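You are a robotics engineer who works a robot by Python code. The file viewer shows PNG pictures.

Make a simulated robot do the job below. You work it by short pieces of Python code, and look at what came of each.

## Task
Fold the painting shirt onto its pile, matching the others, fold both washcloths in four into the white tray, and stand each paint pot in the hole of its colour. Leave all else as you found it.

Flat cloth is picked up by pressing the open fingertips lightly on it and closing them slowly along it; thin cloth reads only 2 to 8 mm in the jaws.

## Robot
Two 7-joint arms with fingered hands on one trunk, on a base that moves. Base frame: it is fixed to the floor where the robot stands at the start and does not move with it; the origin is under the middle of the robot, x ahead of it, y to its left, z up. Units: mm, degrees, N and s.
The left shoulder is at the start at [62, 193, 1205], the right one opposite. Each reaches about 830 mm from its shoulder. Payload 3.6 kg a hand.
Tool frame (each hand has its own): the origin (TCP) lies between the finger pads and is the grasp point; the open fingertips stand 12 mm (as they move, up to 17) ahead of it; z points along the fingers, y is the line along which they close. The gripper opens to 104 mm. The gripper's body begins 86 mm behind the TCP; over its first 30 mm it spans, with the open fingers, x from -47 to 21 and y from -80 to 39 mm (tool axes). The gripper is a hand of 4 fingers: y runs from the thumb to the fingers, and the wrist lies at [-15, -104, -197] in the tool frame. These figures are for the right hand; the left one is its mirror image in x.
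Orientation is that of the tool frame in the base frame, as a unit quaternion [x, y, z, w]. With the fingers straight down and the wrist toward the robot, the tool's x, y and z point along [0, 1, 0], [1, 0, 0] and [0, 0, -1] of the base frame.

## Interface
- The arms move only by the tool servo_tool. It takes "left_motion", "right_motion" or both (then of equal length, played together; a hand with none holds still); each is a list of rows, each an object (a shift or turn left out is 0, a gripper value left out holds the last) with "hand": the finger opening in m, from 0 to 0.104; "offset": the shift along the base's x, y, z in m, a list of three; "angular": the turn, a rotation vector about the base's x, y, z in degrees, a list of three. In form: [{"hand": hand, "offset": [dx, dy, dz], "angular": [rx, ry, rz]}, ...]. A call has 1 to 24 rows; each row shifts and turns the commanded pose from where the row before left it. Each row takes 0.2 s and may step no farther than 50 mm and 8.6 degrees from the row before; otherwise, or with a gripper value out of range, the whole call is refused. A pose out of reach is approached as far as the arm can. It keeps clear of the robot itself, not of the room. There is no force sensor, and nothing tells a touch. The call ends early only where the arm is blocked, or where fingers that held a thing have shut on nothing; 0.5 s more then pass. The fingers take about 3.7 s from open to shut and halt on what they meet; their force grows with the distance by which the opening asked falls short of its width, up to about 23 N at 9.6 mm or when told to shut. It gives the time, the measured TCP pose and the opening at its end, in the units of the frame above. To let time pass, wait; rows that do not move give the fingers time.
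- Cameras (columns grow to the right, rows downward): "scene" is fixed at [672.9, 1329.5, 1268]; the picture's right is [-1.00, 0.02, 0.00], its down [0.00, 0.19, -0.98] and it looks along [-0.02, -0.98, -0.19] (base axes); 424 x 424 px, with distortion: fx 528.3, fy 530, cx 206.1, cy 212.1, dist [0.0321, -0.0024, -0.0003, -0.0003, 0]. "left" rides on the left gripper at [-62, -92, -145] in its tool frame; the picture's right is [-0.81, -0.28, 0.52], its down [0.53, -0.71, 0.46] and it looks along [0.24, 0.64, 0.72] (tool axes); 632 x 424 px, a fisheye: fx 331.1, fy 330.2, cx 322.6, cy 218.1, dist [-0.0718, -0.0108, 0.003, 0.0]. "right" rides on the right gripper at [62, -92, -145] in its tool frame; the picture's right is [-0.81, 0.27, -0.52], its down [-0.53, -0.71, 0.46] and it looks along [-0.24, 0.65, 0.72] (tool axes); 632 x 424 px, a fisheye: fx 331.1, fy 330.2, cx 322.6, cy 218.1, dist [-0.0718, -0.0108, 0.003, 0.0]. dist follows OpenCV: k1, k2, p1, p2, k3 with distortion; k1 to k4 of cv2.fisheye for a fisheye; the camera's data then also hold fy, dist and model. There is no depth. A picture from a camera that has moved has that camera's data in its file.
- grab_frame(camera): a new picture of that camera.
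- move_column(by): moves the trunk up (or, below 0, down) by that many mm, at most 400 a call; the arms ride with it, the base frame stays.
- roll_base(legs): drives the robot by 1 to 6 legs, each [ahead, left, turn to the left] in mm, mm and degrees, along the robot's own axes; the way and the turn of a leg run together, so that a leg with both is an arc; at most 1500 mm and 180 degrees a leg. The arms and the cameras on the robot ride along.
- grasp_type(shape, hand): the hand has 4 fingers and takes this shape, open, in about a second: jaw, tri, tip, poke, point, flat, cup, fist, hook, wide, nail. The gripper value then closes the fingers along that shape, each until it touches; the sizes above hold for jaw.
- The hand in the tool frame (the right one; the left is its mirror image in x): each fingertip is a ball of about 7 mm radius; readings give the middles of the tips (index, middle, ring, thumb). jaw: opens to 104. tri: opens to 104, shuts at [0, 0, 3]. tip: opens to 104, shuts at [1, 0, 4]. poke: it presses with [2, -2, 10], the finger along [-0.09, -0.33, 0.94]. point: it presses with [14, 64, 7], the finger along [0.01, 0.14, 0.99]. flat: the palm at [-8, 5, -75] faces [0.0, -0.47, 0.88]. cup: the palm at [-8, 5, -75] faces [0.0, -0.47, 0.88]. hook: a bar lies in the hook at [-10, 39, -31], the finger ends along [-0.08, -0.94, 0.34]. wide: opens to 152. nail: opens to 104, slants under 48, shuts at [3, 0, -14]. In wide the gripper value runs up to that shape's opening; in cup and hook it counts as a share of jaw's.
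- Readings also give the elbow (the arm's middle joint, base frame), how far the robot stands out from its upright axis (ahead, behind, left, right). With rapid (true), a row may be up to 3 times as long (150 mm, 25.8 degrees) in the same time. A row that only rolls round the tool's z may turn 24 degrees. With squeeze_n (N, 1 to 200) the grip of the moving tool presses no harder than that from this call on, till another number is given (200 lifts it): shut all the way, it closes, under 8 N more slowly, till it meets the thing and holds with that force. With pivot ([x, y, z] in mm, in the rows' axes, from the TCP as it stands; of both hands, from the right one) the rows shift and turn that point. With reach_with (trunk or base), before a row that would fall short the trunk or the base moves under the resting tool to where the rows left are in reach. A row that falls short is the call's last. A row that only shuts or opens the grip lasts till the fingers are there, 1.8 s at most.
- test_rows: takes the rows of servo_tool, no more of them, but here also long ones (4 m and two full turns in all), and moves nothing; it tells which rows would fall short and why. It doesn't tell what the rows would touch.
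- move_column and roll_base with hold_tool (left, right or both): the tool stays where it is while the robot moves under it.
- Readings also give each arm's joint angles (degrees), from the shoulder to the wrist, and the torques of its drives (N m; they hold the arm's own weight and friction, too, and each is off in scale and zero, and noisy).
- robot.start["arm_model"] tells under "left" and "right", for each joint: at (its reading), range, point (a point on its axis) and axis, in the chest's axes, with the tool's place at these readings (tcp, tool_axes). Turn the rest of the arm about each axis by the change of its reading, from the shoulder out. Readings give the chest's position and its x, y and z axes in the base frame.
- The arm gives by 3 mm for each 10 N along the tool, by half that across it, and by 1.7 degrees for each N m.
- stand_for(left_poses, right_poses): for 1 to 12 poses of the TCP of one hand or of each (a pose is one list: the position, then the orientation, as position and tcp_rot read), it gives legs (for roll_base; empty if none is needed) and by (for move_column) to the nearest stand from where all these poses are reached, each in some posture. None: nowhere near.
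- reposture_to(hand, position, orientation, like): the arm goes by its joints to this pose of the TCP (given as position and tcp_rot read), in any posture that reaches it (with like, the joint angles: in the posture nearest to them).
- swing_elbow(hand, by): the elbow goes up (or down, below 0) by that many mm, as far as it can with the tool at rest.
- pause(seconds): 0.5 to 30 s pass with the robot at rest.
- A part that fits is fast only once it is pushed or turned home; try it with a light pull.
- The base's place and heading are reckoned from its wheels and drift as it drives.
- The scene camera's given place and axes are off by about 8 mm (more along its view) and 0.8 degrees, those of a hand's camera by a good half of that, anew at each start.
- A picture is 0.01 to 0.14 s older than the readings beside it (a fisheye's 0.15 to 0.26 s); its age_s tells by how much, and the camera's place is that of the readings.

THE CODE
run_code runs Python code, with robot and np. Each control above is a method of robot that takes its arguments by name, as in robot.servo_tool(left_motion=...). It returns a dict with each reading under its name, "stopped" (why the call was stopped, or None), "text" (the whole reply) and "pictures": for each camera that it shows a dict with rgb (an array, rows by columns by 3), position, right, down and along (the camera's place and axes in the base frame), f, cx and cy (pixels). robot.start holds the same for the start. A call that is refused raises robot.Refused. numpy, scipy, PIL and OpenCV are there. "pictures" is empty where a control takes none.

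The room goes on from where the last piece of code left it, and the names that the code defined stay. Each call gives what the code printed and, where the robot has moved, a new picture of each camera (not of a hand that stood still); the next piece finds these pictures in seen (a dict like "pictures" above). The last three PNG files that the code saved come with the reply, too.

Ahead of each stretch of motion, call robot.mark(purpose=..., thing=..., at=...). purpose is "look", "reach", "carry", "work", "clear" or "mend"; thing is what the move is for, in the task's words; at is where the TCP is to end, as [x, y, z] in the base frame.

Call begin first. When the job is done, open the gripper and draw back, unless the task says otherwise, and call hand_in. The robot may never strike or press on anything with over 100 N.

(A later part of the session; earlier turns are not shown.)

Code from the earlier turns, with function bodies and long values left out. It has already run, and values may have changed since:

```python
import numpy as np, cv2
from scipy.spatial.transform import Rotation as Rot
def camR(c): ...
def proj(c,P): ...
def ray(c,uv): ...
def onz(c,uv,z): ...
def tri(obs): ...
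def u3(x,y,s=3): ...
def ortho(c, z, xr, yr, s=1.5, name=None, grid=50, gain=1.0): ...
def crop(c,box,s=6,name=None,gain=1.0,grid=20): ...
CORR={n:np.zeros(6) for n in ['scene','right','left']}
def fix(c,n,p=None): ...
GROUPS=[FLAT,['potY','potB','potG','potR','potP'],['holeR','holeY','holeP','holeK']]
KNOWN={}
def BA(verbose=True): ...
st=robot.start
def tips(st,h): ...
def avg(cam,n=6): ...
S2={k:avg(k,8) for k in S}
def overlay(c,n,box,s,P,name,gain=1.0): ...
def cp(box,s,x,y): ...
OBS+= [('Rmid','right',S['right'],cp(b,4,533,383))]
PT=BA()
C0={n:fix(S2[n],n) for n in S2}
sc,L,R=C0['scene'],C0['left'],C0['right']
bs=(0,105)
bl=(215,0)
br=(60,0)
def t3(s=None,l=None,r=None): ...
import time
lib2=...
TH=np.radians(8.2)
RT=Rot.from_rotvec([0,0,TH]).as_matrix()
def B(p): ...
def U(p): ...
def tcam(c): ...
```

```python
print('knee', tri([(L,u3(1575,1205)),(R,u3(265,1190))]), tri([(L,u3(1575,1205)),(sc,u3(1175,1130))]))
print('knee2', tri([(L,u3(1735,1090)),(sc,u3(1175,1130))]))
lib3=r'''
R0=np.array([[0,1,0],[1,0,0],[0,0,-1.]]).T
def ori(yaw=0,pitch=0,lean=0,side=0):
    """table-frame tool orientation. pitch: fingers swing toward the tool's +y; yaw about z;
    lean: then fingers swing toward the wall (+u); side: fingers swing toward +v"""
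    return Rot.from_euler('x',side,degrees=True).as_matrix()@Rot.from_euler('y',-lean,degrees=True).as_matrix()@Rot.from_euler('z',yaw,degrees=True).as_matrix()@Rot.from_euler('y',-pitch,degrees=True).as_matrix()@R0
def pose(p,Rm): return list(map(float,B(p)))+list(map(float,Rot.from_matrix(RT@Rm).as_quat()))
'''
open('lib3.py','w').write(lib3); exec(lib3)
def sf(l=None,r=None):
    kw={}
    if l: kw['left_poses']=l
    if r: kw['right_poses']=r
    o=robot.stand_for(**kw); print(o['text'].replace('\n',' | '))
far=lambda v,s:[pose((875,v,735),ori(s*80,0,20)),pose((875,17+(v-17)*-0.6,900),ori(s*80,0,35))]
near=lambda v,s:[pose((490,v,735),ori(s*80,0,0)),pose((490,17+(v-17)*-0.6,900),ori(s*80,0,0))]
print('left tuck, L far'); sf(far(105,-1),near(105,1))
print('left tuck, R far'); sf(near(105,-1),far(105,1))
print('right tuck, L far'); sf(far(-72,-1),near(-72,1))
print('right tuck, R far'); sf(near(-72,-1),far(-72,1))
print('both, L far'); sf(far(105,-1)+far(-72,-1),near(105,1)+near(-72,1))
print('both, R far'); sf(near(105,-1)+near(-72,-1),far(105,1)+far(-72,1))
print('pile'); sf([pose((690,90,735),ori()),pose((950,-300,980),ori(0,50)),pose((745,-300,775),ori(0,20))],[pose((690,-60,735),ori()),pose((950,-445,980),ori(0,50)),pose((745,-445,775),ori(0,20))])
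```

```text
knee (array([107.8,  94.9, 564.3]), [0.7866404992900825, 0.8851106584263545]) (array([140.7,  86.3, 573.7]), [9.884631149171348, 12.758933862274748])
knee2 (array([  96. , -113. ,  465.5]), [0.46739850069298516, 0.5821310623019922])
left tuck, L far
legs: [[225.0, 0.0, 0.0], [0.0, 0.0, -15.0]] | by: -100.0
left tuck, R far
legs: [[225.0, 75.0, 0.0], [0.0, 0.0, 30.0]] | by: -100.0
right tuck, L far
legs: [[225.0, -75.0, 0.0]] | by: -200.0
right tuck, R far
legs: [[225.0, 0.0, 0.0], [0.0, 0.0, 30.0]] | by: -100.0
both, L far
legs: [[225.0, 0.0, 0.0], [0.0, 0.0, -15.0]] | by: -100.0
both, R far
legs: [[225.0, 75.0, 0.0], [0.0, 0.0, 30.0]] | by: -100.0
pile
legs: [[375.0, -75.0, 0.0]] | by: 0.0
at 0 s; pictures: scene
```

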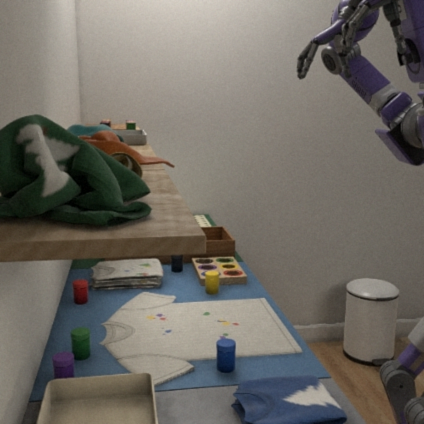

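```python
lib4=r'''
from scipy.optimize import least_squares
AM=robot.start['arm_model']
def fk(h,q):
    m=AM[h]; Rm=np.eye(3); t=np.zeros(3); pts=[]; axs=[]
    for i in range(7):
        p=Rm@np.array(m['point'][i])+t; a=Rm@np.array(m['axis'][i]); a/=np.linalg.norm(a)
        pts.append(p); axs.append(a)
        th=np.radians(q[i]-m['at'][i]); K=np.array([[0,-a[2],a[1]],[a[2],0,-a[0]],[-a[1],a[0],0]])
        Ri=np.eye(3)+np.sin(th)*K+(1-np.cos(th))*K@K
        Rm=Ri@Rm; t=Ri@(t-p)+p
    return Rm@np.array(m['tcp'])+t, Rm@np.array(m['tool_axes']).T, np.array(pts), np.array(axs)
def chest_of(st): # table frame
    return U(st['chest position']), RT.T@np.array(st['chest axes']).T
def ik(h,ch,p,Rm,q0,iters=60,center=0.02):
    cp_,cR=ch; pt=cR.T@(np.array(p,float)-cp_); Rt=cR.T@Rm
    lo,hi=np.array(AM[h]['range']).T; q=np.array(q0,float); mid=(lo+hi)/2; half=(hi-lo)/2
    for it in range(iters):
        P,Rr,pts,axs=fk(h,q)
        e=np.concatenate([pt-P,200*Rot.from_matrix(Rt@Rr.T).as_rotvec()])
        J=np.vstack([np.cross(axs,P-pts).T,200*axs.T])
        Ji=J.T@np.linalg.inv(J@J.T+100*np.eye(6))
        dq=np.degrees(Ji@e); s=(q-mid)/half
        if it<iters-8: dq+=(np.eye(7)-Ji@J)@(-center*half*s**5*8)
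        dq*=min(1,15/np.abs(dq).max()); q=np.clip(q+dq,lo+1,hi-1)
    P,Rr,pts,axs=fk(h,q)
    err=np.linalg.norm(pt-P)+200*np.linalg.norm(Rot.from_matrix(Rt@Rr.T).as_rotvec())
    return q,err,pts@cR.T+cp_
'''
open('lib4.py','w').write(lib4); exec(lib4)
def chest_at(u,v,hd,dz,pitch=25):
    Rz=Rot.from_euler('z',hd,degrees=True).as_matrix()
    return np.array([u,v,1213+dz])+Rz@np.array([44,0,0]), Rz@Rot.from_euler('y',pitch,degrees=True).as_matrix()
def path_ik(h,ch,poses,show=True):
    q=np.array(st[h+'_joint angles']); p0=None; out=[]
    for p,Rm in poses:
        q,e,pts=ik(h,ch,p,Rm,q,80); out.append(e)
        if show: print(' ',h,p,'err %.1f'%e,np.round(q),'elbow',np.round(pts[3]),'wrist',np.round(pts[5]))
    return out
for stand in [(250,-80,-15,-150),(280,-100,-15,-200),(250,-60,0,-150)]:
    ch=chest_at(*stand); print(stand)
    path_ik('left',ch,[((700,150,1000),ori(-30,0,20)),((875,105,735),ori(-75,0,20)),((875,-40,900),ori(-75,0,35)),((875,-72,735),ori(-75,0,20)),((875,70,900),ori(-75,0,35)),((690,90,735),ori()),((950,-300,980),ori(0,50)),((745,-300,775),ori(0,20))])
    path_ik('right',ch,[((520,-50,1000),ori(30,0,0)),((490,105,735),ori(75,0,0)),((490,-40,900),ori(75)),((490,-72,735),ori(75)),((490,70,900),ori(75)),((690,-60,735),ori()),((950,-445,980),ori(0,50)),((745,-445,775),ori(0,20))])
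```

```text
(250, -80, -15, -150)
  left (700, 150, 1000) err 0.0 [ -16.   71.   78.  142.  -99.   74. -163.] elbow [396. 396. 995.] wrist [ 555.  215. 1157.]
  left (875, 105, 735) err 568.4 [ -65.  111.  101.   75.  -50.   53. -171.] elbow [ 567.  325. 1060.] wrist [ 842.  250. 1114.]
  left (875, -40, 900) err 0.0 [ -19.  134.   27.  110. -140.    9. -143.] elbow [ 586.  253. 1199.] wrist [ 752.   65. 1054.]
  left (875, -72, 735) err 0.0 [ -48.  143.   34.   91. -137.    1. -142.] elbow [ 651.  192. 1109.] wrist [796.  33. 916.]
  left (875, 70, 900) err 0.0 [  -4.  129.    3.  108. -141.   -8. -148.] elbow [ 540.  291. 1213.] wrist [ 752.  175. 1054.]
  left (690, 90, 735) err 0.0 [ -33.  109.   22.  141. -157.   63.  -73.] elbow [ 541.  343. 1090.] wrist [586. 105. 932.]
  left (950, -300, 980) err 408.2 [ -54.  146.   68.   91. -163.   95.  -68.] elbow [ 661.  167. 1098.] wrist [ 789.  -83. 1026.]
  left (745, -300, 775) err 413.6 [ -65.  146.   69.  112. -144.  109.  -49.] elbow [ 664.  166. 1044.] wrist [ 672. -106.  943.]
  right (520, -50, 1000) err 0.0 [140.  12. -72. 136. -94.  83. -96.] elbow [ 518. -393. 1193.] wrist [ 437. -115. 1197.]
  right (490, 105, 735) err 0.0 [ 108.  -13. -110.  114. -134.   50. -126.] elbow [ 570. -264. 1008.] wrist [477.   0. 932.]
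  right (490, -40, 900) err 0.0 [ 126.   19.  -88.  140. -101.   55. -141.] elbow [ 530. -429. 1115.] wrist [ 477. -145. 1097.]
  right (490, -72, 735) err 0.0 [ 107.   24. -113.  138. -138.   47. -140.] elbow [ 517. -455. 1004.] wrist [ 477. -177.  932.]
  right (490, 70, 900) err 0.0 [ 131.   -4.  -90.  124. -105.   53. -131.] elbow [ 561. -309. 1139.] wrist [ 477.  -35. 1097.]
  right (690, -60, 735) err 0.0 [ 115.    1. -113.  107. -136.   74.  -75.] elbow [ 568. -342. 1042.] wrist [586. -75. 932.]
  right (950, -445, 980) err 0.0 [  92.   38.  -56.   77. -157.   23. -137.] elbow [ 453. -513.  968.] wrist [ 732. -460. 1027.]
  right (745, -445, 775) err 0.0 [  75.   64.  -66.  111. -151.   39. -129.] elbow [ 317. -576.  962.] wrist [ 579. -460.  925.]
(280, -100, -15, -200)
  left (700, 150, 1000) err 0.0 [  -3.   72.   82.  139.  -88.   88. -165.] elbow [441. 373. 942.] wrist [ 555.  215. 1157.]
  left (875, 105, 735) err 393.2 [ -65.  104.   87.   90.  -59.   40. -171.] elbow [ 565.  330. 1003.] wrist [832. 218. 988.]
  left (875, -40, 900) err 0.0 [  -2.  137.   14.  117. -136.    3. -141.] elbow [ 569.  235. 1201.] wrist [ 752.   65. 1054.]
  left (875, -72, 735) err 0.0 [ -34.  139.   27.  104. -136.    3. -141.] elbow [ 656.  200. 1106.] wrist [796.  33. 916.]
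  left (875, 70, 900) err 0.0 [  11.  135.  -10.  113. -140.  -15. -145.] elbow [ 525.  264. 1210.] wrist [ 752.  175. 1054.]
  left (690, 90, 735) err 84.5 [  30.   97.  -29.  143. -147.   68.  -90.] elbow [ 493.  365. 1031.] wrist [616. 126. 924.]
  left (950, -300, 980) err 0.0 [ 141.    1. -123.   81. -147.   80.  -66.] elbow [ 662.  -24. 1129.] wrist [ 732. -285. 1027.]
  left (745, -300, 775) err 0.0 [ 132.   -5. -120.  105. -128.   91.  -48.] elbow [ 667.  -56. 1079.] wrist [ 579. -285.  925.]
  right (520, -50, 1000) err 0.0 [146.   8. -64. 130. -85.  87. -94.] elbow [ 538. -386. 1177.] wrist [ 437. -115. 1197.]
  right (490, 105, 735) err 0.0 [ 115.  -19. -104.  117. -129.   55. -120.] elbow [ 600. -254.  997.] wrist [477.   0. 932.]
  right (490, -40, 900) err 0.0 [ 127.   12.  -75.  140.  -94.   64. -135.] elbow [ 573. -417. 1076.] wrist [ 477. -145. 1097.]
  right (490, -72, 735) err 23.1 [ 111.   18. -107.  143. -134.   55. -131.] elbow [ 565. -449.  977.] wrist [ 488. -175.  929.]
  right (490, 70, 900) err 0.0 [ 134.   -9.  -80.  123.  -98.   60. -129.] elbow [ 585. -303. 1110.] wrist [ 477.  -35. 1097.]
  right (690, -60, 735) err 0.0 [ 123.   -2. -109.  113. -128.   79.  -70.] elbow [ 599. -345. 1036.] wrist [586. -75. 932.]
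  right (950, -445, 980) err 0.0 [  99.   44.  -61.   89. -157.   32. -129.] elbow [ 469. -554.  949.] wrist [ 732. -460. 1027.]
  right (745, -445, 775) err 0.0 [  81.   70.  -67.  123. -148.   46. -125.] elbow [ 330. -606.  940.] wrist [ 579. -460.  925.]
(250, -60, 0, -150)
  left (700, 150, 1000) err 0.0 [  28.  132.    3.  137. -108.   18. -130.] elbow [ 331.  365. 1264.] wrist [ 555.  215. 1157.]
  left (875, 105, 735) err 64.6 [ -48.  146.   26.   77. -147.  -22. -134.] elbow [ 574.  297. 1107.] wrist [784. 251. 912.]
  left (875, -40, 900) err 104.0 [ -32.  146.   41.   98. -132.    5. -146.] elbow [ 550.  291. 1183.] wrist [ 752.  128. 1054.]
  left (875, -72, 735) err 237.9 [ -52.  146.   38.   83. -136.   -1. -138.] elbow [ 579.  292. 1094.] wrist [775. 183. 911.]
  left (875, 70, 900) err 11.5 [ -25.  146.   27.   97. -140.   -9. -143.] elbow [ 533.  296. 1206.] wrist [ 751.  182. 1054.]
  left (690, 90, 735) err 0.0 [ -47.  137.   40.  131. -149.   61.  -68.] elbow [ 548.  331. 1109.] wrist [586. 105. 932.]
  left (950, -300, 980) err 702.2 [ -54.  146.   70.  100. -159.  113.  -59.] elbow [ 583.  284. 1095.] wrist [ 732.   47. 1023.]
  left (745, -300, 775) err 660.1 [ -65.  146.   67.  117. -136.  114.  -30.] elbow [ 586.  285. 1043.] wrist [638.  20. 939.]
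  right (520, -50, 1000) err 23.4 [141.  28. -70. 143. -88.  89. -88.] elbow [ 566. -375. 1192.] wrist [ 447. -111. 1206.]
  right (490, 105, 735) err 0.0 [ 104.    4. -108.  126. -143.   60. -119.] elbow [ 618. -247.  985.] wrist [477.   0. 932.]
  right (490, -40, 900) err 96.9 [ 122.   38.  -83.  143. -103.   63. -134.] elbow [ 572. -424. 1090.] wrist [ 525. -139. 1107.]
  right (490, -72, 735) err 65.9 [  94.   47. -106.  143. -145.   56. -143.] elbow [ 527. -462.  965.] wrist [ 503. -178.  917.]
  right (490, 70, 900) err 0.0 [ 127.   12.  -88.  137. -110.   62. -121.] elbow [ 616. -288. 1121.] wrist [ 477.  -35. 1097.]
  right (690, -60, 735) err 0.0 [ 113.   22. -113.  121. -141.   81.  -69.] elbow [ 611. -345. 1034.] wrist [586. -75. 932.]
  right (950, -445, 980) err 0.0 [  74.   61.  -37.   89. -154.   25. -137.] elbow [ 455. -516.  962.] wrist [ 732. -460. 1027.]
  right (745, -445, 775) err 11.1 [  45.   90.  -46.  117. -163.   28. -103.] elbow [ 337. -565. 1044.] wrist [ 579. -460.  925.]
at 0 s; pictures: none, as the robot has not moved
```

```python
robot.mark(purpose="reach",thing="painting shirt",at=[307,180,1256])
t0=time.time()
st=robot.move_column(by=-120); print(st['text'], time.time()-t0)
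```

```text
time: 2.0
left_position: [306.4, 180.2, 1256.7]
left_tcp_rot: [0.706, 0.708, 0.001, 0.001]
left_width: 103.7
left_shape: jaw
left_fingertips: [[-5.9, 58.4, 3.4], [11.0, 59.0, 3.7], [28.0, 59.5, 0.6], [-0.2, -59.4, 1.9]]
left_joint angles: [43.0, 132.4, 54.8, 111.5, -49.1, 91.8, -128.3]
left_joint torques: [1.54, 5.37, 2.16, -4.86, -0.49, -0.54, 0.01]
left_elbow: [63.0, 407.0, 1313.0]
right_position: [376.5, -80.3, 1184.9]
right_tcp_rot: [0.706, 0.706, -0.039, -0.041]
right_width: 103.7
right_shape: jaw
right_fingertips: [[6.3, 57.4, 2.9], [-10.8, 59.1, 4.1], [-28.0, 59.0, -0.5], [0.2, -58.3, 1.9]]
right_joint angles: [157.3, 34.3, -63.4, 111.9, -75.8, 114.9, -98.5]
right_joint torques: [9.03, -1.04, 4.88, -3.17, -0.92, -0.09, -0.12]
right_elbow: [303.0, -347.0, 1248.0]
trunk travel left (down, up): [-316.0, 220.0]
robot x, y, heading: [-0.9, 0.3, 0.0]
stands out: [460.0, 280.0, 480.0, 420.0]
chest position: [67.2, 0.0, 1096.7]
chest axes: [[0.8345, 0.0, -0.551], [0.0, 1.0, 0.0], [0.551, 0.0, 0.8345]]
the right hand was carried 31.0 mm aside 1.6519217491149902
at 2 s; pictures: scene, right, left
```

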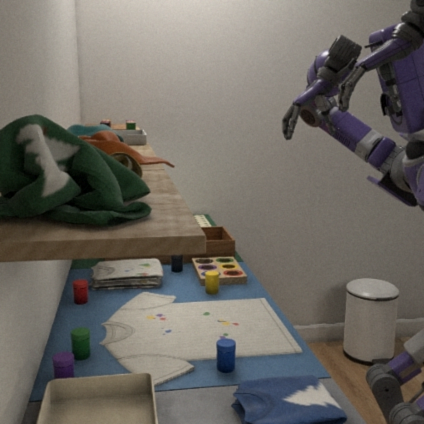

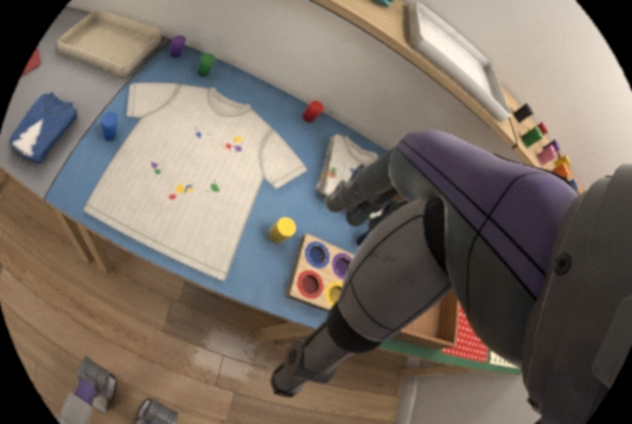

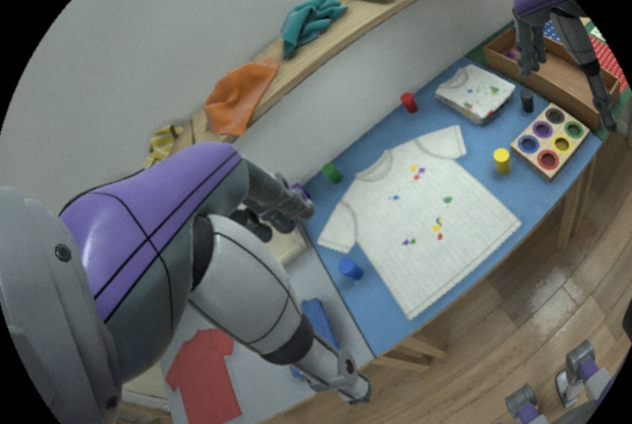

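```python
def blob(c,uv,rad):
    a=c['rgb'].astype(float); u,v=uv
    for it in range(3):
        x0,y0=int(round(u)),int(round(v)); r=int(np.ceil(rad))+3
        if x0-r<0 or y0-r<0 or x0+r>=a.shape[1] or y0+r>=a.shape[0]: return None
        w=a[y0-r:y0+r+1,x0-r:x0+r+1]; Y,X=np.mgrid[y0-r:y0+r+1,x0-r:x0+r+1]; d=np.hypot(X-u,Y-v)
        bg=np.median(w[(d>rad)&(d<rad+3)],0); e=np.linalg.norm(w-bg,axis=2)*(d<=rad)
        if e.max()<25: return None
        e=np.clip(e-0.4*e.max(),0,None); u,v=(X*e).sum()/e.sum(),(Y*e).sum()/e.sum()
    return np.array([u,v])
SP=['blue spot','green spot','red spot low','purple up','yellow up','red spot up','pileblue']
S3={k:avg(k,4) for k in ('left','right')}
OBS=[o for o in OBS if not(o[0] in SP and o[1]!='scene')]
for SS in (S2,S3):
  for n in ('left','right'):
    c=fix(SS[n],n)
    for k in SP:
        uv=proj(c,PT[k])[0]; rad=(11 if k[-2:]=='up' else 15)*c['f']/np.linalg.norm(PT[k]-c['position'])
        if SS is S3 and n=='right' and k=='pileblue': continue
        b_=blob(c,uv,rad)
        if b_ is not None and np.linalg.norm(b_-uv)<3: OBS.append((k,n,SS[n],b_))
        else: print('miss',n,k)
PT=BA()
def chest_at(u,v,hd):
    Rz=Rot.from_euler('z',hd,degrees=True).as_matrix()
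    return np.array([u,v,1097])+Rz@np.array([68,0,0]), Rz@Rot.from_euler('y',33.4,degrees=True).as_matrix()
print('knee', tri([(fix(S3['left'],'left'),np.array([521,398])),(fix(S3['right'],'right'),np.array([96,374]))]))
```

```text
scene [3.37, -2.2, -2.07, -1.25, -0.49, -0.31]
right [-0.3, 0.62, -0.48, -0.03, 0.5, 0.22]
left [1.51, -2.58, 1.84, 0.1, -0.34, 0.53]
Lmid [ 365.6  191.5 1372.1] [0.]
Lthumb [ 247.6  179.7 1373.6] [0.1]
Ridx [ 403.4  -74.  1333. ] [0.1]
Rmid [ 405.4  -90.4 1331.4] [0.1 0. ]
Rthumb [ 287.   -80.1 1333.5] [0.1]
blue spot [744.8 141.7 726.9] [0.3 0.1 0.3 0.2 0.1]
green low [606.5 160.2 726.8] [0.2 0.  0.3]
green spot [650.7  35.4 726.9] [0.1 0.1 0.2 0.2 0.2]
hemL [440.7 246.7 726.6] [0.2 0.3 0.2]
hemR [485.5 -78.9 726.7] [0.6 0.5 0.3]
holeK [ 654.  -360.7  747.3] [0.3 0.3 0.3]
holeP [ 643.9 -293.3  747.2] [0.1 0.1 0.1]
holeR [ 565.2 -235.7  747.2] [0.3 0.2 0.1]
holeY [ 574.6 -303.4  747.2] [0.1 0.1 0.2]
neckL [895.5 203.9 726.8] [0.6 0.3 0.6]
neckR [913.4  92.  726.6] [0.5 0.3 0.2]
orangetip [ 720.2  286.4 1142.9] [0.2 1.3 0.4]
pileblue [ 892.3 -224.9  758. ] [0.2 0.1 0.1 0.1]
pilegreen [ 840.6 -282.4  758.5] [0.  0.1 0.1]
potB [614.2 316.3 781.8] [0.1 0.5 0.6]
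potG [926.  258.9 781.6] [0.5 0.8 0.5]
potP [934.9 369.7 781.6] [0.3 1.6 0.8]
potR [996.3 -57.  781.7] [0.1 0.4 0.4]
potY [ 632.1 -131.4  781.8] [0.5 0.5 0.1]
purple up [772.6  44.3 727. ] [0.2 0.1 0.2 0.1 0.2]
red spot low [578.4 100.  726.8] [0.1 0.2 0.2 0.2 0.2]
red spot up [763.3  66.6 726.7] [0.3 0.1 0.2 0.2 0.2]
slLbot [679.3 318.6 726.7] [0.3 0.2 0.5]
slRbot [736.2 -82.8 727.1] [1.2 0.1 0.4]
slRtop [ 831.2 -124.6  727. ] [0.7 0.2 0.3]
tablecorner [401.  351.  721.8] [0.1 0.7 0.5]
yellow up [794.5  59.  726.8] [0.2 0.1 0.2 0.1 0.2]
knee (array([126.8, 100.9, 426. ]), [0.24270511864448335, 0.3085383444259982])
at 2 s; pictures: none, as the robot has not moved
```

```python
lib5=r'''
def sweep(h,ch,p,Rm,seeds=((110,30,-80,110,-130,50,-110),(70,50,-50,80,-140,20,-130),(130,0,-100,100,-120,60,-80),(30,30,0,90,-90,0,-120))):
    """all postures along the elbow circle (within limits) -> list of (q,pts)"""
    cp_,cR=ch; pt=cR.T@(np.array(p,float)-cp_); Rt=cR.T@Rm; lo,hi=np.array(AM[h]['range']).T
    for s in seeds:
        q,e,_=ik(h,ch,p,Rm,s,50)
        if e<1 and q[1]<100: break
    else: return []
    out=[]
    for sg in (1,-1):
        qq=q.copy(); nprev=None; part=[]
        for k in range(60):
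            for it in range(3):
                P,Rr,pts,axs=fk(h,qq); e=np.concatenate([pt-P,200*Rot.from_matrix(Rt@Rr.T).as_rotvec()])
                J=np.vstack([np.cross(axs,P-pts).T,200*axs.T]); qq=qq+np.degrees(np.linalg.pinv(J)@e)
            if (qq<lo).any() or (qq>hi).any(): break
            part.append((qq.copy(),pts@cR.T+cp_))
            n=np.linalg.svd(J)[2][-1]
            if nprev is None: n=n*sg*np.sign(n[0])
            elif n@nprev<0: n=-n
            nprev=n; qq=qq+8*n
        out=part[::-1]+out if sg<0 else part[1:]
    return out
def margin(h,q):
    lo,hi=np.array(AM[h]['range']).T; return np.minimum(q-lo,hi-q).min()
def shelf_d(p):
    du=max(782-p[0],0); dz=max(1130-p[2],p[2]-1150,0); return np.hypot(du,dz)
def arm_clear(pts):
    return min(shelf_d(pts[3]+(pts[5]-pts[3])*t) for t in np.linspace(0,1,8))
'''
open('lib5.py','w').write(lib5); exec(lib5)
def evalstand(stand,Lp,Rp,show=True):
    ch=chest_at(*stand); w=99
    for h,PP in (('left',Lp),('right',Rp)):
        for p,Rm in PP:
            o=sweep(h,ch,p,Rm)
            if not o:
                w=-1
                if show: print('  ',h,p,'none')
                continue
            q,pts=max(o,key=lambda x:margin(h,x[0])); w=min(w,margin(h,q)); ez=[x[1][3][2] for x in o]
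            if show: print('  ',h,p,'m %.0f'%margin(h,q),np.round(q),'elb',np.round(pts[3]),'ez %d..%d'%(min(ez),max(ez)),'shelf %.0f'%arm_clear(pts))
    return w
Lp=[((865,105,737),ori(-70,0,20)),((865,-40,895),ori(-70,0,40)),((865,-72,737),ori(-70,0,20)),((865,70,895),ori(-70,0,40)),((690,90,735),ori(-10)),((950,-300,980),ori(-10,50)),((745,-300,775),ori(-10,20))]
Rp=[((495,105,737),ori(70)),((495,-40,895),ori(70)),((495,-72,737),ori(70)),((495,70,895),ori(70)),((690,-60,735),ori(10)),((950,-445,980),ori(10,50)),((745,-445,775),ori(10,20))]
for s in [(230,-40,-15),(230,-40,-25),(200,0,-15)]:
    print(s); evalstand(s,Lp,Rp)
```

```text
(230, -40, -15)
   left (865, 105, 737) none
   left (865, -40, 895) m 15 [ 129.   59. -107.  116. -149.   34. -156.] elb [ 606.  321. 1095.] ez 1050..1151 shelf 115
   left (865, -72, 737) m 23 [ 124.   41. -124.   92. -138.   16. -149.] elb [ 653.  239. 1073.] ez 1033..1101 shelf 137
   left (865, 70, 895) none
   left (690, 90, 735) m 5 [  40.   68.  -36.  137. -159.   72. -113.] elb [473. 387. 956.] ez 815..1093 shelf 276
   left (950, -300, 980) m 10 [ 141.   -7. -133.   67. -154.   64.  -57.] elb [ 634.  -12. 1159.] ez 1136..1177 shelf 99
   left (745, -300, 775) m 17 [ 122.   -6. -119.   89. -147.   82.  -60.] elb [ 644.  -10. 1064.] ez 994..1150 shelf 153
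   right (495, 105, 737) m 20 [  99.   -3. -106.  118. -144.   61. -134.] elb [ 544. -279.  952.] ez 813..1128 shelf 297
   right (495, -40, 895) none
   right (495, -72, 737) m 6 [ 119.   27. -124.  138. -150.   41. -130.] elb [ 506. -440. 1047.] ez 888..1101 shelf 288
   right (495, 70, 895) m 13 [ 155.   -3. -106.  131. -118.   35. -108.] elb [ 532. -273. 1244.] ez 854..1289 shelf 267
   right (690, -60, 735) m 22 [ 126.    6. -123.  110. -142.   60.  -77.] elb [ 562. -337. 1086.] ez 877..1188 shelf 224
   right (950, -445, 980) m 33 [ 119.   43.  -94.   64. -131.   -6. -139.] elb [ 451. -497. 1066.] ez 1053..1149 shelf 112
   right (745, -445, 775) m 28 [ 104.   67.  -96.   99. -136.   14. -141.] elb [ 324. -551. 1035.] ez 959..1066 shelf 285
(230, -40, -25)
   left (865, 105, 737) none
   left (865, -40, 895) m 14 [ 131.   76. -109.  123. -150.   35. -158.] elb [ 607.  323. 1089.] ez 1045..1147 shelf 115
   left (865, -72, 737) m 21 [ 122.   58. -121.  100. -143.   19. -148.] elb [ 662.  249. 1067.] ez 1024..1100 shelf 133
   left (865, 70, 895) none
   left (690, 90, 735) m 3 [   7.   28.   16.  141. -161.   82. -154.] elb [367. 277. 829.] ez 793..1023 shelf 276
   left (950, -300, 980) m 8 [ 146.    5. -139.   81. -154.   70.  -52.] elb [ 661.  -18. 1186.] ez 1147..1196 shelf 85
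   left (745, -300, 775) m 20 [ 127.    4. -125.   98. -144.   85.  -51.] elb [ 671.  -35. 1090.] ez 1002..1161 shelf 118
   right (495, 105, 737) m 15 [  82.   -8.  -97.  112. -143.   70. -157.] elb [ 461. -283.  881.] ez 833..1068 shelf 365
   right (495, -40, 895) m 6 [ 160.    8. -115.  138. -112.   22. -127.] elb [ 452. -377. 1261.] ez 856..1300 shelf 311
   right (495, -72, 737) m 12 [ 119.   17. -122.  132. -141.   37. -139.] elb [ 472. -441. 1050.] ez 907..1127 shelf 321
   right (495, 70, 895) m 16 [ 124.   -7.  -89.  125. -114.   62. -137.] elb [ 532. -317. 1088.] ez 863..1292 shelf 254
   right (690, -60, 735) m 22 [ 115.   -0. -111.  101. -142.   64.  -94.] elb [ 515. -355. 1029.] ez 863..1165 shelf 273
   right (950, -445, 980) m 37 [ 125.   23. -109.   48. -127.  -15. -131.] elb [ 456. -462. 1084.] ez 1058..1126 shelf 112
   right (745, -445, 775) m 31 [ 114.   51. -107.   92. -133.   12. -140.] elb [ 326. -544. 1043.] ez 974..1071 shelf 285
(200, 0, -15)
   left (865, 105, 737) none
   left (865, -40, 895) m 16 [ 131.   49. -110.  106. -148.   32. -152.] elb [ 604.  317. 1106.] ez 1041..1163 shelf 115
   left (865, -72, 737) m 19 [ 126.   30. -128.   81. -128.   11. -151.] elb [ 639.  225. 1080.] ez 1054..1105 shelf 142
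   left (865, 70, 895) m 16 [ 148.   63. -131.  110. -147.   17. -155.] elb [ 551.  383. 1136.] ez 1111..1156 shelf 115
   left (690, 90, 735) m 8 [ 102.   66. -100.  131. -156.   68.  -92.] elb [ 538.  392. 1025.] ez 846..1112 shelf 265
   left (950, -300, 980) m 8 [ 131.  -15. -129.   42. -154.   54.  -68.] elb [ 590.  -12. 1108.] ez 1093..1124 shelf 112
   left (745, -300, 775) m 13 [ 116.  -10. -112.   73. -151.   78.  -71.] elb [ 600.   11. 1034.] ez 988..1114 shelf 205
   right (495, 105, 737) m 24 [ 102.    5. -105.  119. -140.   56. -139.] elb [ 512. -283.  967.] ez 837..1152 shelf 316
   right (495, -40, 895) m 2 [ 164.   24. -126.  142. -109.   19. -137.] elb [ 431. -373. 1263.] ez 871..1287 shelf 311
   right (495, -72, 737) m 10 [ 121.   36. -124.  134. -139.   34. -146.] elb [ 446. -435. 1059.] ez 955..1125 shelf 344
   right (495, 70, 895) m 12 [ 155.    5. -111.  132. -113.   30. -120.] elb [ 495. -281. 1241.] ez 857..1294 shelf 297
   right (690, -60, 735) m 22 [ 128.   11. -125.  107. -141.   53.  -82.] elb [ 523. -323. 1094.] ez 850..1177 shelf 253
   right (950, -445, 980) m 28 [ 126.   31. -119.   38. -130.  -24. -119.] elb [ 467. -416. 1087.] ez 1065..1108 shelf 112
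   right (745, -445, 775) m 21 [ 127.   59. -126.   86. -141.   -0. -124.] elb [ 340. -502. 1080.] ez 1079..1080 shelf 285
at 2 s; pictures: none, as the robot has not moved
```

```python
Lp=[((865,105,737),ori(-65,0,20)),((865,-40,895),ori(-65,0,40)),((865,-72,737),ori(-65,0,20)),((865,70,895),ori(-65,0,40))]
Rp=[((495,105,737),ori(65)),((495,-40,895),ori(65)),((495,-72,737),ori(65)),((495,70,895),ori(65))]
t0=time.time()
for s in [(190,60,-15),(200,70,-25),(190,90,-30),(210,40,-20),(170,60,-20)]:
    print(s); evalstand(s,Lp,Rp)
print(time.time()-t0)
```

```text
(190, 60, -15)
   left (865, 105, 737) m 14 [ 129.   45. -133.   86. -126.    4. -157.] elb [ 602.  364. 1089.] ez 1081..1098 shelf 160
   left (865, -40, 895) m 13 [ 115.   40.  -90.  100. -151.   43. -157.] elb [ 614.  331. 1049.] ez 1003..1159 shelf 123
   left (865, -72, 737) m 24 [ 122.   22. -123.   73. -131.   16. -143.] elb [ 634.  236. 1063.] ez 993..1102 shelf 156
   left (865, 70, 895) m 14 [ 127.   57. -106.  108. -150.   29. -154.] elb [ 571.  414. 1091.] ez 1035..1142 shelf 123
   right (495, 105, 737) m 18 [ 117.   12. -117.  126. -146.   46. -123.] elb [ 509. -263. 1036.] ez 836..1131 shelf 289
   right (495, -40, 895) none
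   right (495, -72, 737) m 10 [ 126.   47. -130.  134. -135.   27. -153.] elb [ 390. -412. 1079.] ez 1017..1132 shelf 372
   right (495, 70, 895) m 6 [ 160.   15. -119.  138. -118.   26. -116.] elb [ 454. -267. 1260.] ez 853..1294 shelf 319
(200, 70, -25)
   left (865, 105, 737) m 18 [ 128.   64. -129.   96. -141.   10. -149.] elb [ 616.  386. 1080.] ez 1056..1094 shelf 157
   left (865, -40, 895) m 10 [ 100.   53.  -72.  110. -153.   51. -162.] elb [ 634.  338. 1013.] ez 970..1154 shelf 123
   left (865, -72, 737) m 24 [ 113.   41. -106.   85. -140.   28. -147.] elb [ 661.  270. 1031.] ez 957..1102 shelf 157
   left (865, 70, 895) m 13 [ 118.   74.  -95.  117. -151.   35. -156.] elb [ 584.  425. 1073.] ez 1028..1126 shelf 123
   right (495, 105, 737) m 22 [ 121.    2. -120.  122. -142.   40. -124.] elb [ 484. -258. 1056.] ez 862..1140 shelf 307
   right (495, -40, 895) m 4 [ 151.   35. -116.  138.  -90.   31. -168.] elb [ 353. -386. 1200.] ez 1005..1271 shelf 320
   right (495, -72, 737) m 15 [ 130.   34. -131.  129. -128.   22. -157.] elb [ 376. -396. 1096.] ez 1055..1147 shelf 373
   right (495, 70, 895) m 10 [ 159.    7. -116.  134. -111.   22. -127.] elb [ 425. -264. 1260.] ez 859..1300 shelf 320
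(190, 90, -30)
   left (865, 105, 737) m 20 [ 126.   69. -126.   96. -139.   12. -152.] elb [ 618.  392. 1074.] ez 1045..1094 shelf 158
   left (865, -40, 895) m 10 [  99.   57.  -70.  110. -154.   51. -160.] elb [ 638.  340. 1015.] ez 975..1148 shelf 123
   left (865, -72, 737) m 23 [ 112.   45. -105.   85. -141.   28. -147.] elb [ 663.  271. 1030.] ez 959..1101 shelf 156
   left (865, 70, 895) m 14 [ 108.   78.  -85.  117. -150.   36. -158.] elb [ 588.  428. 1064.] ez 1017..1128 shelf 123
   right (495, 105, 737) m 25 [ 118.    2. -117.  119. -134.   38. -138.] elb [ 442. -263. 1045.] ez 886..1147 shelf 350
   right (495, -40, 895) none
   right (495, -72, 737) m 9 [ 137.   24. -138.  123. -118.   11. -163.] elb [ 365. -357. 1134.] ez 1125..1160 shelf 372
   right (495, 70, 895) m 15 [ 151.    9. -110.  129.  -98.   27. -147.] elb [ 398. -281. 1223.] ez 908..1301 shelf 320
(210, 40, -20)
   left (865, 105, 737) m 15 [ 129.   60. -132.   95. -138.    7. -152.] elb [ 610.  375. 1085.] ez 1070..1097 shelf 158
   left (865, -40, 895) m 12 [ 105.   52.  -78.  111. -152.   48. -160.] elb [ 627.  337. 1025.] ez 982..1143 shelf 123
   left (865, -72, 737) m 24 [ 114.   38. -108.   87. -140.   26. -148.] elb [ 655.  266. 1033.] ez 971..1102 shelf 159
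   left (865, 70, 895) m 14 [ 122.   71. -100.  117. -149.   32. -158.] elb [ 573.  418. 1078.] ez 1038..1127 shelf 123
   right (495, 105, 737) m 20 [ 109.    6. -112.  124. -143.   53. -130.] elb [ 505. -276.  997.] ez 829..1147 shelf 308
   right (495, -40, 895) none
   right (495, -72, 737) m 9 [ 123.   39. -126.  135. -138.   31. -148.] elb [ 406. -424. 1066.] ez 981..1127 shelf 370
   right (495, 70, 895) m 8 [ 158.    7. -113.  136. -118.   29. -114.] elb [ 468. -271. 1255.] ez 852..1301 shelf 316
(170, 60, -20)
   left (865, 105, 737) m 7 [ 132.   49. -140.   84. -121.    0. -160.] elb [ 598.  348. 1097.] ez 1097..1097 shelf 158
   left (865, -40, 895) m 14 [ 115.   47.  -89.  100. -150.   41. -158.] elb [ 605.  328. 1051.] ez 1009..1153 shelf 123
   left (865, -72, 737) m 22 [ 121.   29. -121.   72. -127.   16. -150.] elb [ 627.  235. 1058.] ez 1014..1100 shelf 162
   left (865, 70, 895) m 16 [ 128.   64. -107.  107. -147.   27. -156.] elb [ 561.  407. 1091.] ez 1053..1145 shelf 123
   right (495, 105, 737) m 25 [ 118.    6. -117.  119. -138.   41. -130.] elb [ 473. -264. 1044.] ez 854..1152 shelf 321
   right (495, -40, 895) m 5 [ 151.   37. -117.  136.  -89.   31. -167.] elb [ 355. -388. 1197.] ez 989..1266 shelf 320
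   right (495, -72, 737) m 15 [ 129.   36. -130.  127. -126.   22. -157.] elb [ 376. -397. 1094.] ez 1053..1151 shelf 373
   right (495, 70, 895) m 14 [ 155.   12. -115.  130. -106.   27. -133.] elb [ 426. -278. 1238.] ez 877..1299 shelf 320
1.2805118560791016
at 2 s; pictures: none, as the robot has not moved
```

```python
import itertools
def best(h,ch,p,opts):
    res=[]
    for o in opts:
        s=sweep(h,ch,p,ori(*o))
        if s:
            q,pts=max(s,key=lambda x:margin(h,x[0])); res.append((round(margin(h,q)),len(s),o,np.round(q).astype(int).tolist(),np.round(pts[3]).astype(int).tolist()))
    res.sort(key=lambda r:-(r[0]+r[1]/3)); return res[:3]
for s in [(190,50,-25),(180,40,-20)]:
    ch=chest_at(*s); print(s)
    for p in [(495,-40,895),(495,70,895)]:
        for r in best('right',ch,p,list(itertools.product((45,60,75),(0,20,35),(-20,0,15)))): print('R',p,r)
    for p in [(495,105,737),(495,-72,737)]:
        for r in best('right',ch,p,list(itertools.product((55,65,80),(0,8),(-8,0,8)))): print('R',p,r)
    for p in [(865,105,737),(865,-72,737)]:
        for r in best('left',ch,p,list(itertools.product((-55,-65,-75),(0,8),(15,25)))): print('L',p,r)
    for p in [(865,-40,895),(865,70,895)]:
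        for r in best('left',ch,p,list(itertools.product((-45,-55,-65),(0,15),(30,40)))): print('L',p,r)
```

```text
(190, 50, -25)
R (495, -40, 895) (17, 23, (45, 0, -20), [149, 24, -112, 127, -75, 41, -151], [387, -369, 1205])
R (495, -40, 895) (4, 33, (45, 20, -20), [155, 33, -125, 140, -117, 19, -118], [344, -398, 1215])
R (495, -40, 895) (12, 9, (75, 35, 0), [144, 42, -134, 132, -142, -18, -143], [319, -435, 1154])
R (495, 70, 895) (24, 23, (45, 0, -20), [142, 6, -101, 120, -85, 47, -131], [455, -288, 1182])
R (495, 70, 895) (20, 21, (60, 0, -20), [117, 8, -83, 117, -90, 67, -152], [460, -307, 1054])
R (495, 70, 895) (14, 30, (60, 20, -20), [143, 16, -113, 130, -111, 18, -126], [426, -339, 1178])
R (495, 105, 737) (28, 24, (55, 0, -8), [95, 5, -97, 116, -133, 64, -144], [433, -276, 933])
R (495, 105, 737) (27, 17, (65, 8, -8), [112, 6, -114, 117, -134, 35, -136], [460, -293, 1015])
R (495, 105, 737) (25, 22, (65, 0, -8), [112, 2, -110, 113, -122, 44, -145], [468, -274, 1014])
R (495, -72, 737) (28, 33, (80, 0, -8), [121, 30, -117, 116, 101, -35, -30], [385, -401, 1059])
R (495, -72, 737) (22, 40, (80, 0, 0), [122, 32, -121, 122, 85, -29, -20], [377, -408, 1067])
R (495, -72, 737) (18, 18, (55, 0, -8), [128, 28, -127, 126, -122, 28, -147], [391, -397, 1092])
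L (865, 105, 737) (23, 9, (-55, 8, 15), [108, 71, -106, 94, -141, 7, -149], [580, 395, 1044])
L (865, 105, 737) (20, 14, (-55, 0, 15), [127, 65, -127, 94, -131, 12, -150], [602, 372, 1077])
L (865, 105, 737) (17, 8, (-65, 0, 25), [115, 69, -114, 96, -145, 11, -155], [588, 388, 1054])
L (865, -72, 737) (26, 19, (-55, 0, 15), [107, 43, -97, 85, -138, 33, -146], [643, 264, 1013])
L (865, -72, 737) (25, 11, (-65, 8, 15), [115, 45, -112, 83, -139, 13, -145], [647, 270, 1040])
L (865, -72, 737) (21, 16, (-65, 0, 15), [125, 38, -126, 81, -124, 16, -148], [658, 236, 1077])
L (865, -40, 895) (26, 16, (-65, 0, 30), [141, 53, -120, 105, -137, 32, -146], [631, 315, 1136])
L (865, -40, 895) (19, 20, (-55, 0, 30), [106, 56, -76, 107, -145, 51, -153], [625, 326, 1034])
L (865, -40, 895) (16, 10, (-65, 15, 30), [111, 63, -89, 106, -148, 23, -155], [609, 359, 1052])
L (865, 70, 895) (23, 19, (-55, 0, 30), [141, 73, -119, 113, -141, 32, -147], [576, 403, 1108])
L (865, 70, 895) (18, 23, (-45, 0, 30), [79, 70, -48, 116, -146, 49, -153], [565, 403, 1011])
L (865, 70, 895) (15, 11, (-55, 15, 30), [73, 77, -49, 113, -149, 20, -157], [540, 429, 1028])
(180, 40, -20)
R (495, -40, 895) (15, 23, (45, 0, -20), [154, 26, -118, 129, -74, 38, -148], [397, -366, 1222])
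R (495, -40, 895) (9, 16, (60, 0, -20), [100, 28, -63, 124, -90, 84, -163], [405, -376, 981])
R (495, -40, 895) (10, 10, (75, 35, 0), [145, 46, -136, 134, -136, -16, -149], [330, -444, 1152])
R (495, 70, 895) (23, 23, (45, 0, -20), [147, 8, -106, 121, -84, 43, -128], [462, -283, 1202])
R (495, 70, 895) (23, 22, (60, 0, -20), [118, 12, -83, 118, -90, 66, -149], [472, -310, 1058])
R (495, 70, 895) (17, 19, (75, 0, 0), [150, 10, -110, 127, -95, 28, -153], [450, -294, 1217])
R (495, 105, 737) (28, 22, (65, 0, -8), [110, 6, -108, 114, -124, 46, -144], [477, -277, 1005])
R (495, 105, 737) (27, 24, (55, 0, -8), [107, 5, -107, 117, -132, 54, -130], [474, -274, 992])
R (495, 105, 737) (26, 17, (65, 8, -8), [110, 10, -112, 118, -136, 37, -135], [469, -297, 1005])
R (495, -72, 737) (26, 34, (80, 0, -8), [120, 34, -117, 118, 97, -35, -25], [395, -408, 1056])
R (495, -72, 737) (20, 39, (80, 0, 0), [124, 35, -123, 124, 80, -26, -13], [393, -411, 1074])
R (495, -72, 737) (16, 20, (55, 0, -8), [128, 32, -127, 128, -126, 29, -142], [403, -403, 1089])
L (865, 105, 737) (25, 9, (-55, 8, 15), [118, 61, -118, 88, -139, 3, -146], [575, 379, 1055])
L (865, 105, 737) (19, 8, (-65, 0, 25), [121, 60, -122, 90, -143, 7, -153], [581, 372, 1064])
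L (865, 105, 737) (17, 9, (-55, 0, 25), [97, 63, -90, 93, -147, 18, -154], [556, 391, 1013])
L (865, -72, 737) (32, 18, (-55, 0, 15), [118, 34, -114, 78, -132, 24, -140], [633, 241, 1048])
L (865, -72, 737) (25, 11, (-65, 8, 15), [120, 35, -122, 76, -135, 7, -143], [632, 249, 1056])
L (865, -72, 737) (21, 12, (-55, 8, 15), [100, 40, -89, 81, -143, 25, -149], [610, 276, 985])
L (865, -40, 895) (24, 15, (-65, 0, 30), [140, 45, -120, 99, -133, 28, -148], [613, 305, 1141])
L (865, -40, 895) (22, 19, (-55, 0, 30), [119, 49, -92, 102, -142, 44, -148], [611, 319, 1067])
L (865, -40, 895) (17, 9, (-65, 15, 30), [118, 55, -96, 100, -145, 19, -155], [595, 350, 1063])
L (865, 70, 895) (25, 16, (-55, 0, 30), [142, 64, -121, 107, -139, 28, -145], [565, 391, 1122])
L (865, 70, 895) (20, 21, (-45, 0, 30), [97, 65, -67, 110, -144, 45, -152], [555, 398, 1027])
L (865, 70, 895) (20, 7, (-65, 15, 30), [141, 68, -125, 103, -144, 2, -152], [550, 409, 1110])
at 2 s; pictures: none, as the robot has not moved
```

```python
def leg_to(u,v,hd):
    x,y,h=st['robot x, y, heading']; g=B((u,v,0))[:2]-np.array([x,y]); c,s=np.cos(np.radians(h)),np.sin(np.radians(h))
    d=np.array([c*g[0]+s*g[1],-s*g[0]+c*g[1]]); dh=hd+8.2-h; t=np.radians(dh)
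    if abs(t)>1e-4:
        V=np.array([[np.sin(t)/t,-(1-np.cos(t))/t],[(1-np.cos(t))/t,np.sin(t)/t]]); d=np.linalg.solve(V,d)
    return [float(d[0]),float(d[1]),float(dh)]
def brief(st):
    print('t',st['time'],'stopped',st['stopped'],'base',np.round(U(list(st['robot x, y, heading'][:2])+[0])[:2]),round(st['robot x, y, heading'][2]-8.2,1),'chest',np.round(U(st['chest position'])))
    for h in ('left','right'):
        print(h,'tcp',U(st[h+'_position']),'w',st[h+'_width'],'q',np.round(st[h+'_joint angles']),'elb',np.round(U(st[h+'_elbow'])),'tq',st[h+'_joint torques'][:4])
        print('     tips',st[h+'_fingertips'])
    ex=[l for l in st['text'].split('\n') if not any(l.startswith(p) for p in('time','left_','right_','trunk','robot x','stands','chest'))]
    if ex: print('NOTE',ex)
robot.mark(purpose="reach",thing="painting shirt",at=[520,165,1256])
lg=leg_to(185,40,-22); print(lg)
st=robot.roll_base(legs=[lg]); brief(st)
```

```text
[169.53126264482174, 86.83226882516041, -13.8]
t 4.0 stopped None base [185.  37.] -21.9 chest [ 248.   14. 1097.]
left tcp [ 537.7   91.8 1255.8] w 103.7 q [  43.  132.   55.  112.  -49.   92. -128.] elb [ 395.  394. 1313.] tq [1.83, 5.61, 2.5, -5.19]
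     tips [[-5.9, 58.4, 3.4], [11.0, 59.0, 3.7], [28.0, 59.5, 0.6], [-0.2, -59.4, 1.9]]
right tcp [ 504.9 -176.1 1183.9] w 103.7 q [157.  34. -64. 112. -76. 115. -98.] elb [ 336. -396. 1248.] tq [9.43, -1.52, 5.15, -3.6]
     tips [[6.3, 57.4, 2.9], [-10.8, 59.1, 4.1], [-28.0, 59.0, -0.5], [0.2, -58.3, 1.9]]
at 4 s; pictures: scene, right, left
```

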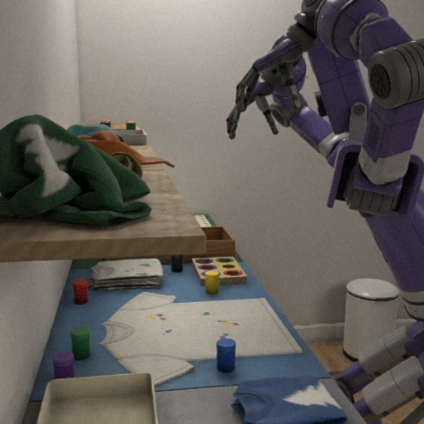

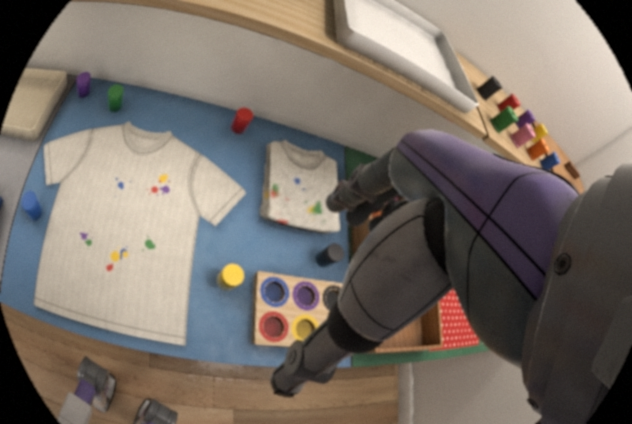

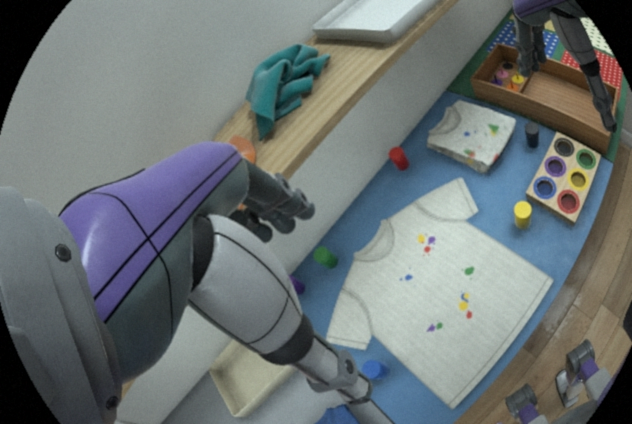

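```python
DRIFT={0:np.zeros(3)}; STAND=1; DRIFT[1]=np.zeros(3); PIV=np.array([600.,0,0])
def dT(d):
    Rz=Rot.from_euler('z',d[2],degrees=True).as_matrix(); return Rz, PIV-Rz@PIV+np.array([d[0],d[1],0])
def fix(c,n,p=None,dr=None):
    p=CORR[n] if p is None else p
    R=camR(c); R2=R@Rot.from_rotvec(np.radians(p[3:])).as_matrix(); pos=c['position']+R@p[:3]
    if n!='scene':
        Rz,t=dT(DRIFT[c.get('stand',0)] if dr is None else dr); R2=Rz@R2; pos=Rz@pos+t
    d=dict(c); d['position']=pos; d['right'],d['down'],d['along']=R2.T
    return d
def avg(cam,n=4):
    fr=[robot.grab_frame(camera=cam)['pictures'][cam] for i in range(n)]
    d=dict(fr[-1]); d['rgb']=np.clip(np.mean([f['rgb'].astype(float) for f in fr],0)+.5,0,255).astype(np.uint8); d['stand']=STAND; d['name']=cam; return d
def BA(verbose=True):
    names=sorted({o[0] for o in OBS}); idx={k:i for i,k in enumerate(names)}
    P0=np.array([KNOWN[k][0] if k in KNOWN else PT[k] if k in PT else tri([(fix(o[2],o[1]),o[3]) for o in OBS if o[0]==k])[0] for k in names],float)
    cams=['scene','right','left']; sts=[s for s in DRIFT if s!=0]; n0=18+3*len(sts)
    views={}
    for k,n,c,uv in OBS: views.setdefault(id(c),(n,c,[],[])); views[id(c)][2].append(idx[k]); views[id(c)][3].append(uv)
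    def res(x):
        C={n:x[6*i:6*i+6] for i,n in enumerate(cams)}; D={s:x[18+3*i:21+3*i] for i,s in enumerate(sts)}; D[0]=np.zeros(3); P=x[n0:].reshape(-1,3); r=[]
        for n,c,ii,uv in views.values():
            r.extend(((proj(fix(c,n,C[n],D[c.get('stand',0)]),P[ii])-np.array(uv))/0.5).ravel())
        r.extend(C['scene']/np.array([5,5,10,.5,.5,.5]))
        for n in cams[1:]: r.extend(C[n]/np.array([3,3,4,.3,.3,.3]))
        for s in sts: r.extend(D[s]/np.array([20,20,2]))
        for g in GROUPS:
            z=np.array([P[idx[k],2] for k in g if k in idx]); r.extend((z-z.mean())/0.7)
        for k,(p,s) in KNOWN.items():
            if k in idx: r.extend((P[idx[k]]-p)/s)
        return np.array(r)
    x0=np.concatenate([CORR[n] for n in cams]+[DRIFT[s] for s in sts]+[P0.ravel()])
    s=least_squares(res,x0,loss='soft_l1',x_scale='jac',max_nfev=60)
    for i,n in enumerate(cams): CORR[n]=s.x[6*i:6*i+6]
    for i,k in enumerate(sts): DRIFT[k]=s.x[18+3*i:21+3*i]
    P=s.x[n0:].reshape(-1,3); out={k:P[idx[k]] for k in names}
    for n in cams: print(n,np.round(CORR[n],2).tolist())
    print({k:np.round(v,2).tolist() for k,v in DRIFT.items()})
    if verbose:
        for k in names:
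            if verbose is True or k in verbose: print(k,U(out[k]),np.array([np.linalg.norm(proj(fix(o[2],o[1]),out[k])[0]-o[3]) for o in OBS if o[0]==k]))
    return out
def addspots(SS,keys=SP,tol=5):
    for n in SS:
        c=fix(SS[n],n)
        for k in keys:
            uv=proj(c,PT[k])[0]; rad=(11 if k[-2:]=='up' else 15)*c['f']/np.linalg.norm(PT[k]-c['position'])
            b_=blob(c,uv,rad)
            if b_ is not None and np.linalg.norm(b_-uv)<tol: OBS.append((k,n,SS[n],b_)); print(n,k,b_-uv,end='; ')
            else: print('miss',n,k,end='; ')
S4={k:avg(k) for k in ('left','right')}
addspots(S4); PT=BA(SP)
def TC(c): return tcam(fix(c,c['name']))
ortho(TC(S4['left']),1151,(720,1080),(-520,300),1.8,'a.png');
ortho(TC(S4['right']),1181,(720,1080),(-620,-100),2.4,'b.png');
```

```text
left blue spot [-0.2  0.1]; left green spot [-0.4  0.2]; left red spot low [-0.4  0.1]; left purple up [-0.3  0.1]; left yellow up [-0.2  0.2]; left red spot up [-0.3  0.1]; left pileblue [-0.3  0.2]; right blue spot [-0.   0.2]; right green spot [-0.1 -0.1]; right red spot low [ 0.  -0.1]; right purple up [-0.1 -0.1]; right yellow up [-0.1  0.1]; right red spot up [ 0. -0.]; right pileblue [-0.3 -0.1]; scene [3.29, -1.97, -2.99, -1.25, -0.49, -0.32]
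right [-0.46, 0.34, -0.79, -0.04, 0.5, 0.22]
left [1.77, -2.66, 1.55, 0.07, -0.36, 0.52]
{0: [0.0, 0.0, 0.0], 1: [-0.09, -0.36, -0.02]}
blue spot [757.6  34.2 726.5] [0.3 0.1 0.2 0.2 0.  0.1 0.2]
green spot [649.3 -57.5 726.4] [0.1 0.1 0.2 0.1 0.2 0.1 0.1]
pileblue [ 851.4 -349.7  757.5] [0.1 0.2 0.2 0.1 0.1 0. ]
purple up [771.3 -66.1 726.5] [0.2 0.1 0.2 0.1 0.2 0.1 0. ]
red spot low [586.9  16.7 726.4] [0.1 0.1 0.2 0.2 0.1 0.1 0.1]
red spot up [765.3 -42.8 726.2] [0.3 0.  0.2 0.1 0.2 0.1 0.1]
yellow up [795.  -54.7 726.4] [0.2 0.1 0.2 0.1 0.3 0.1 0.1]
at 4 s; pictures: a.png, b.png
```

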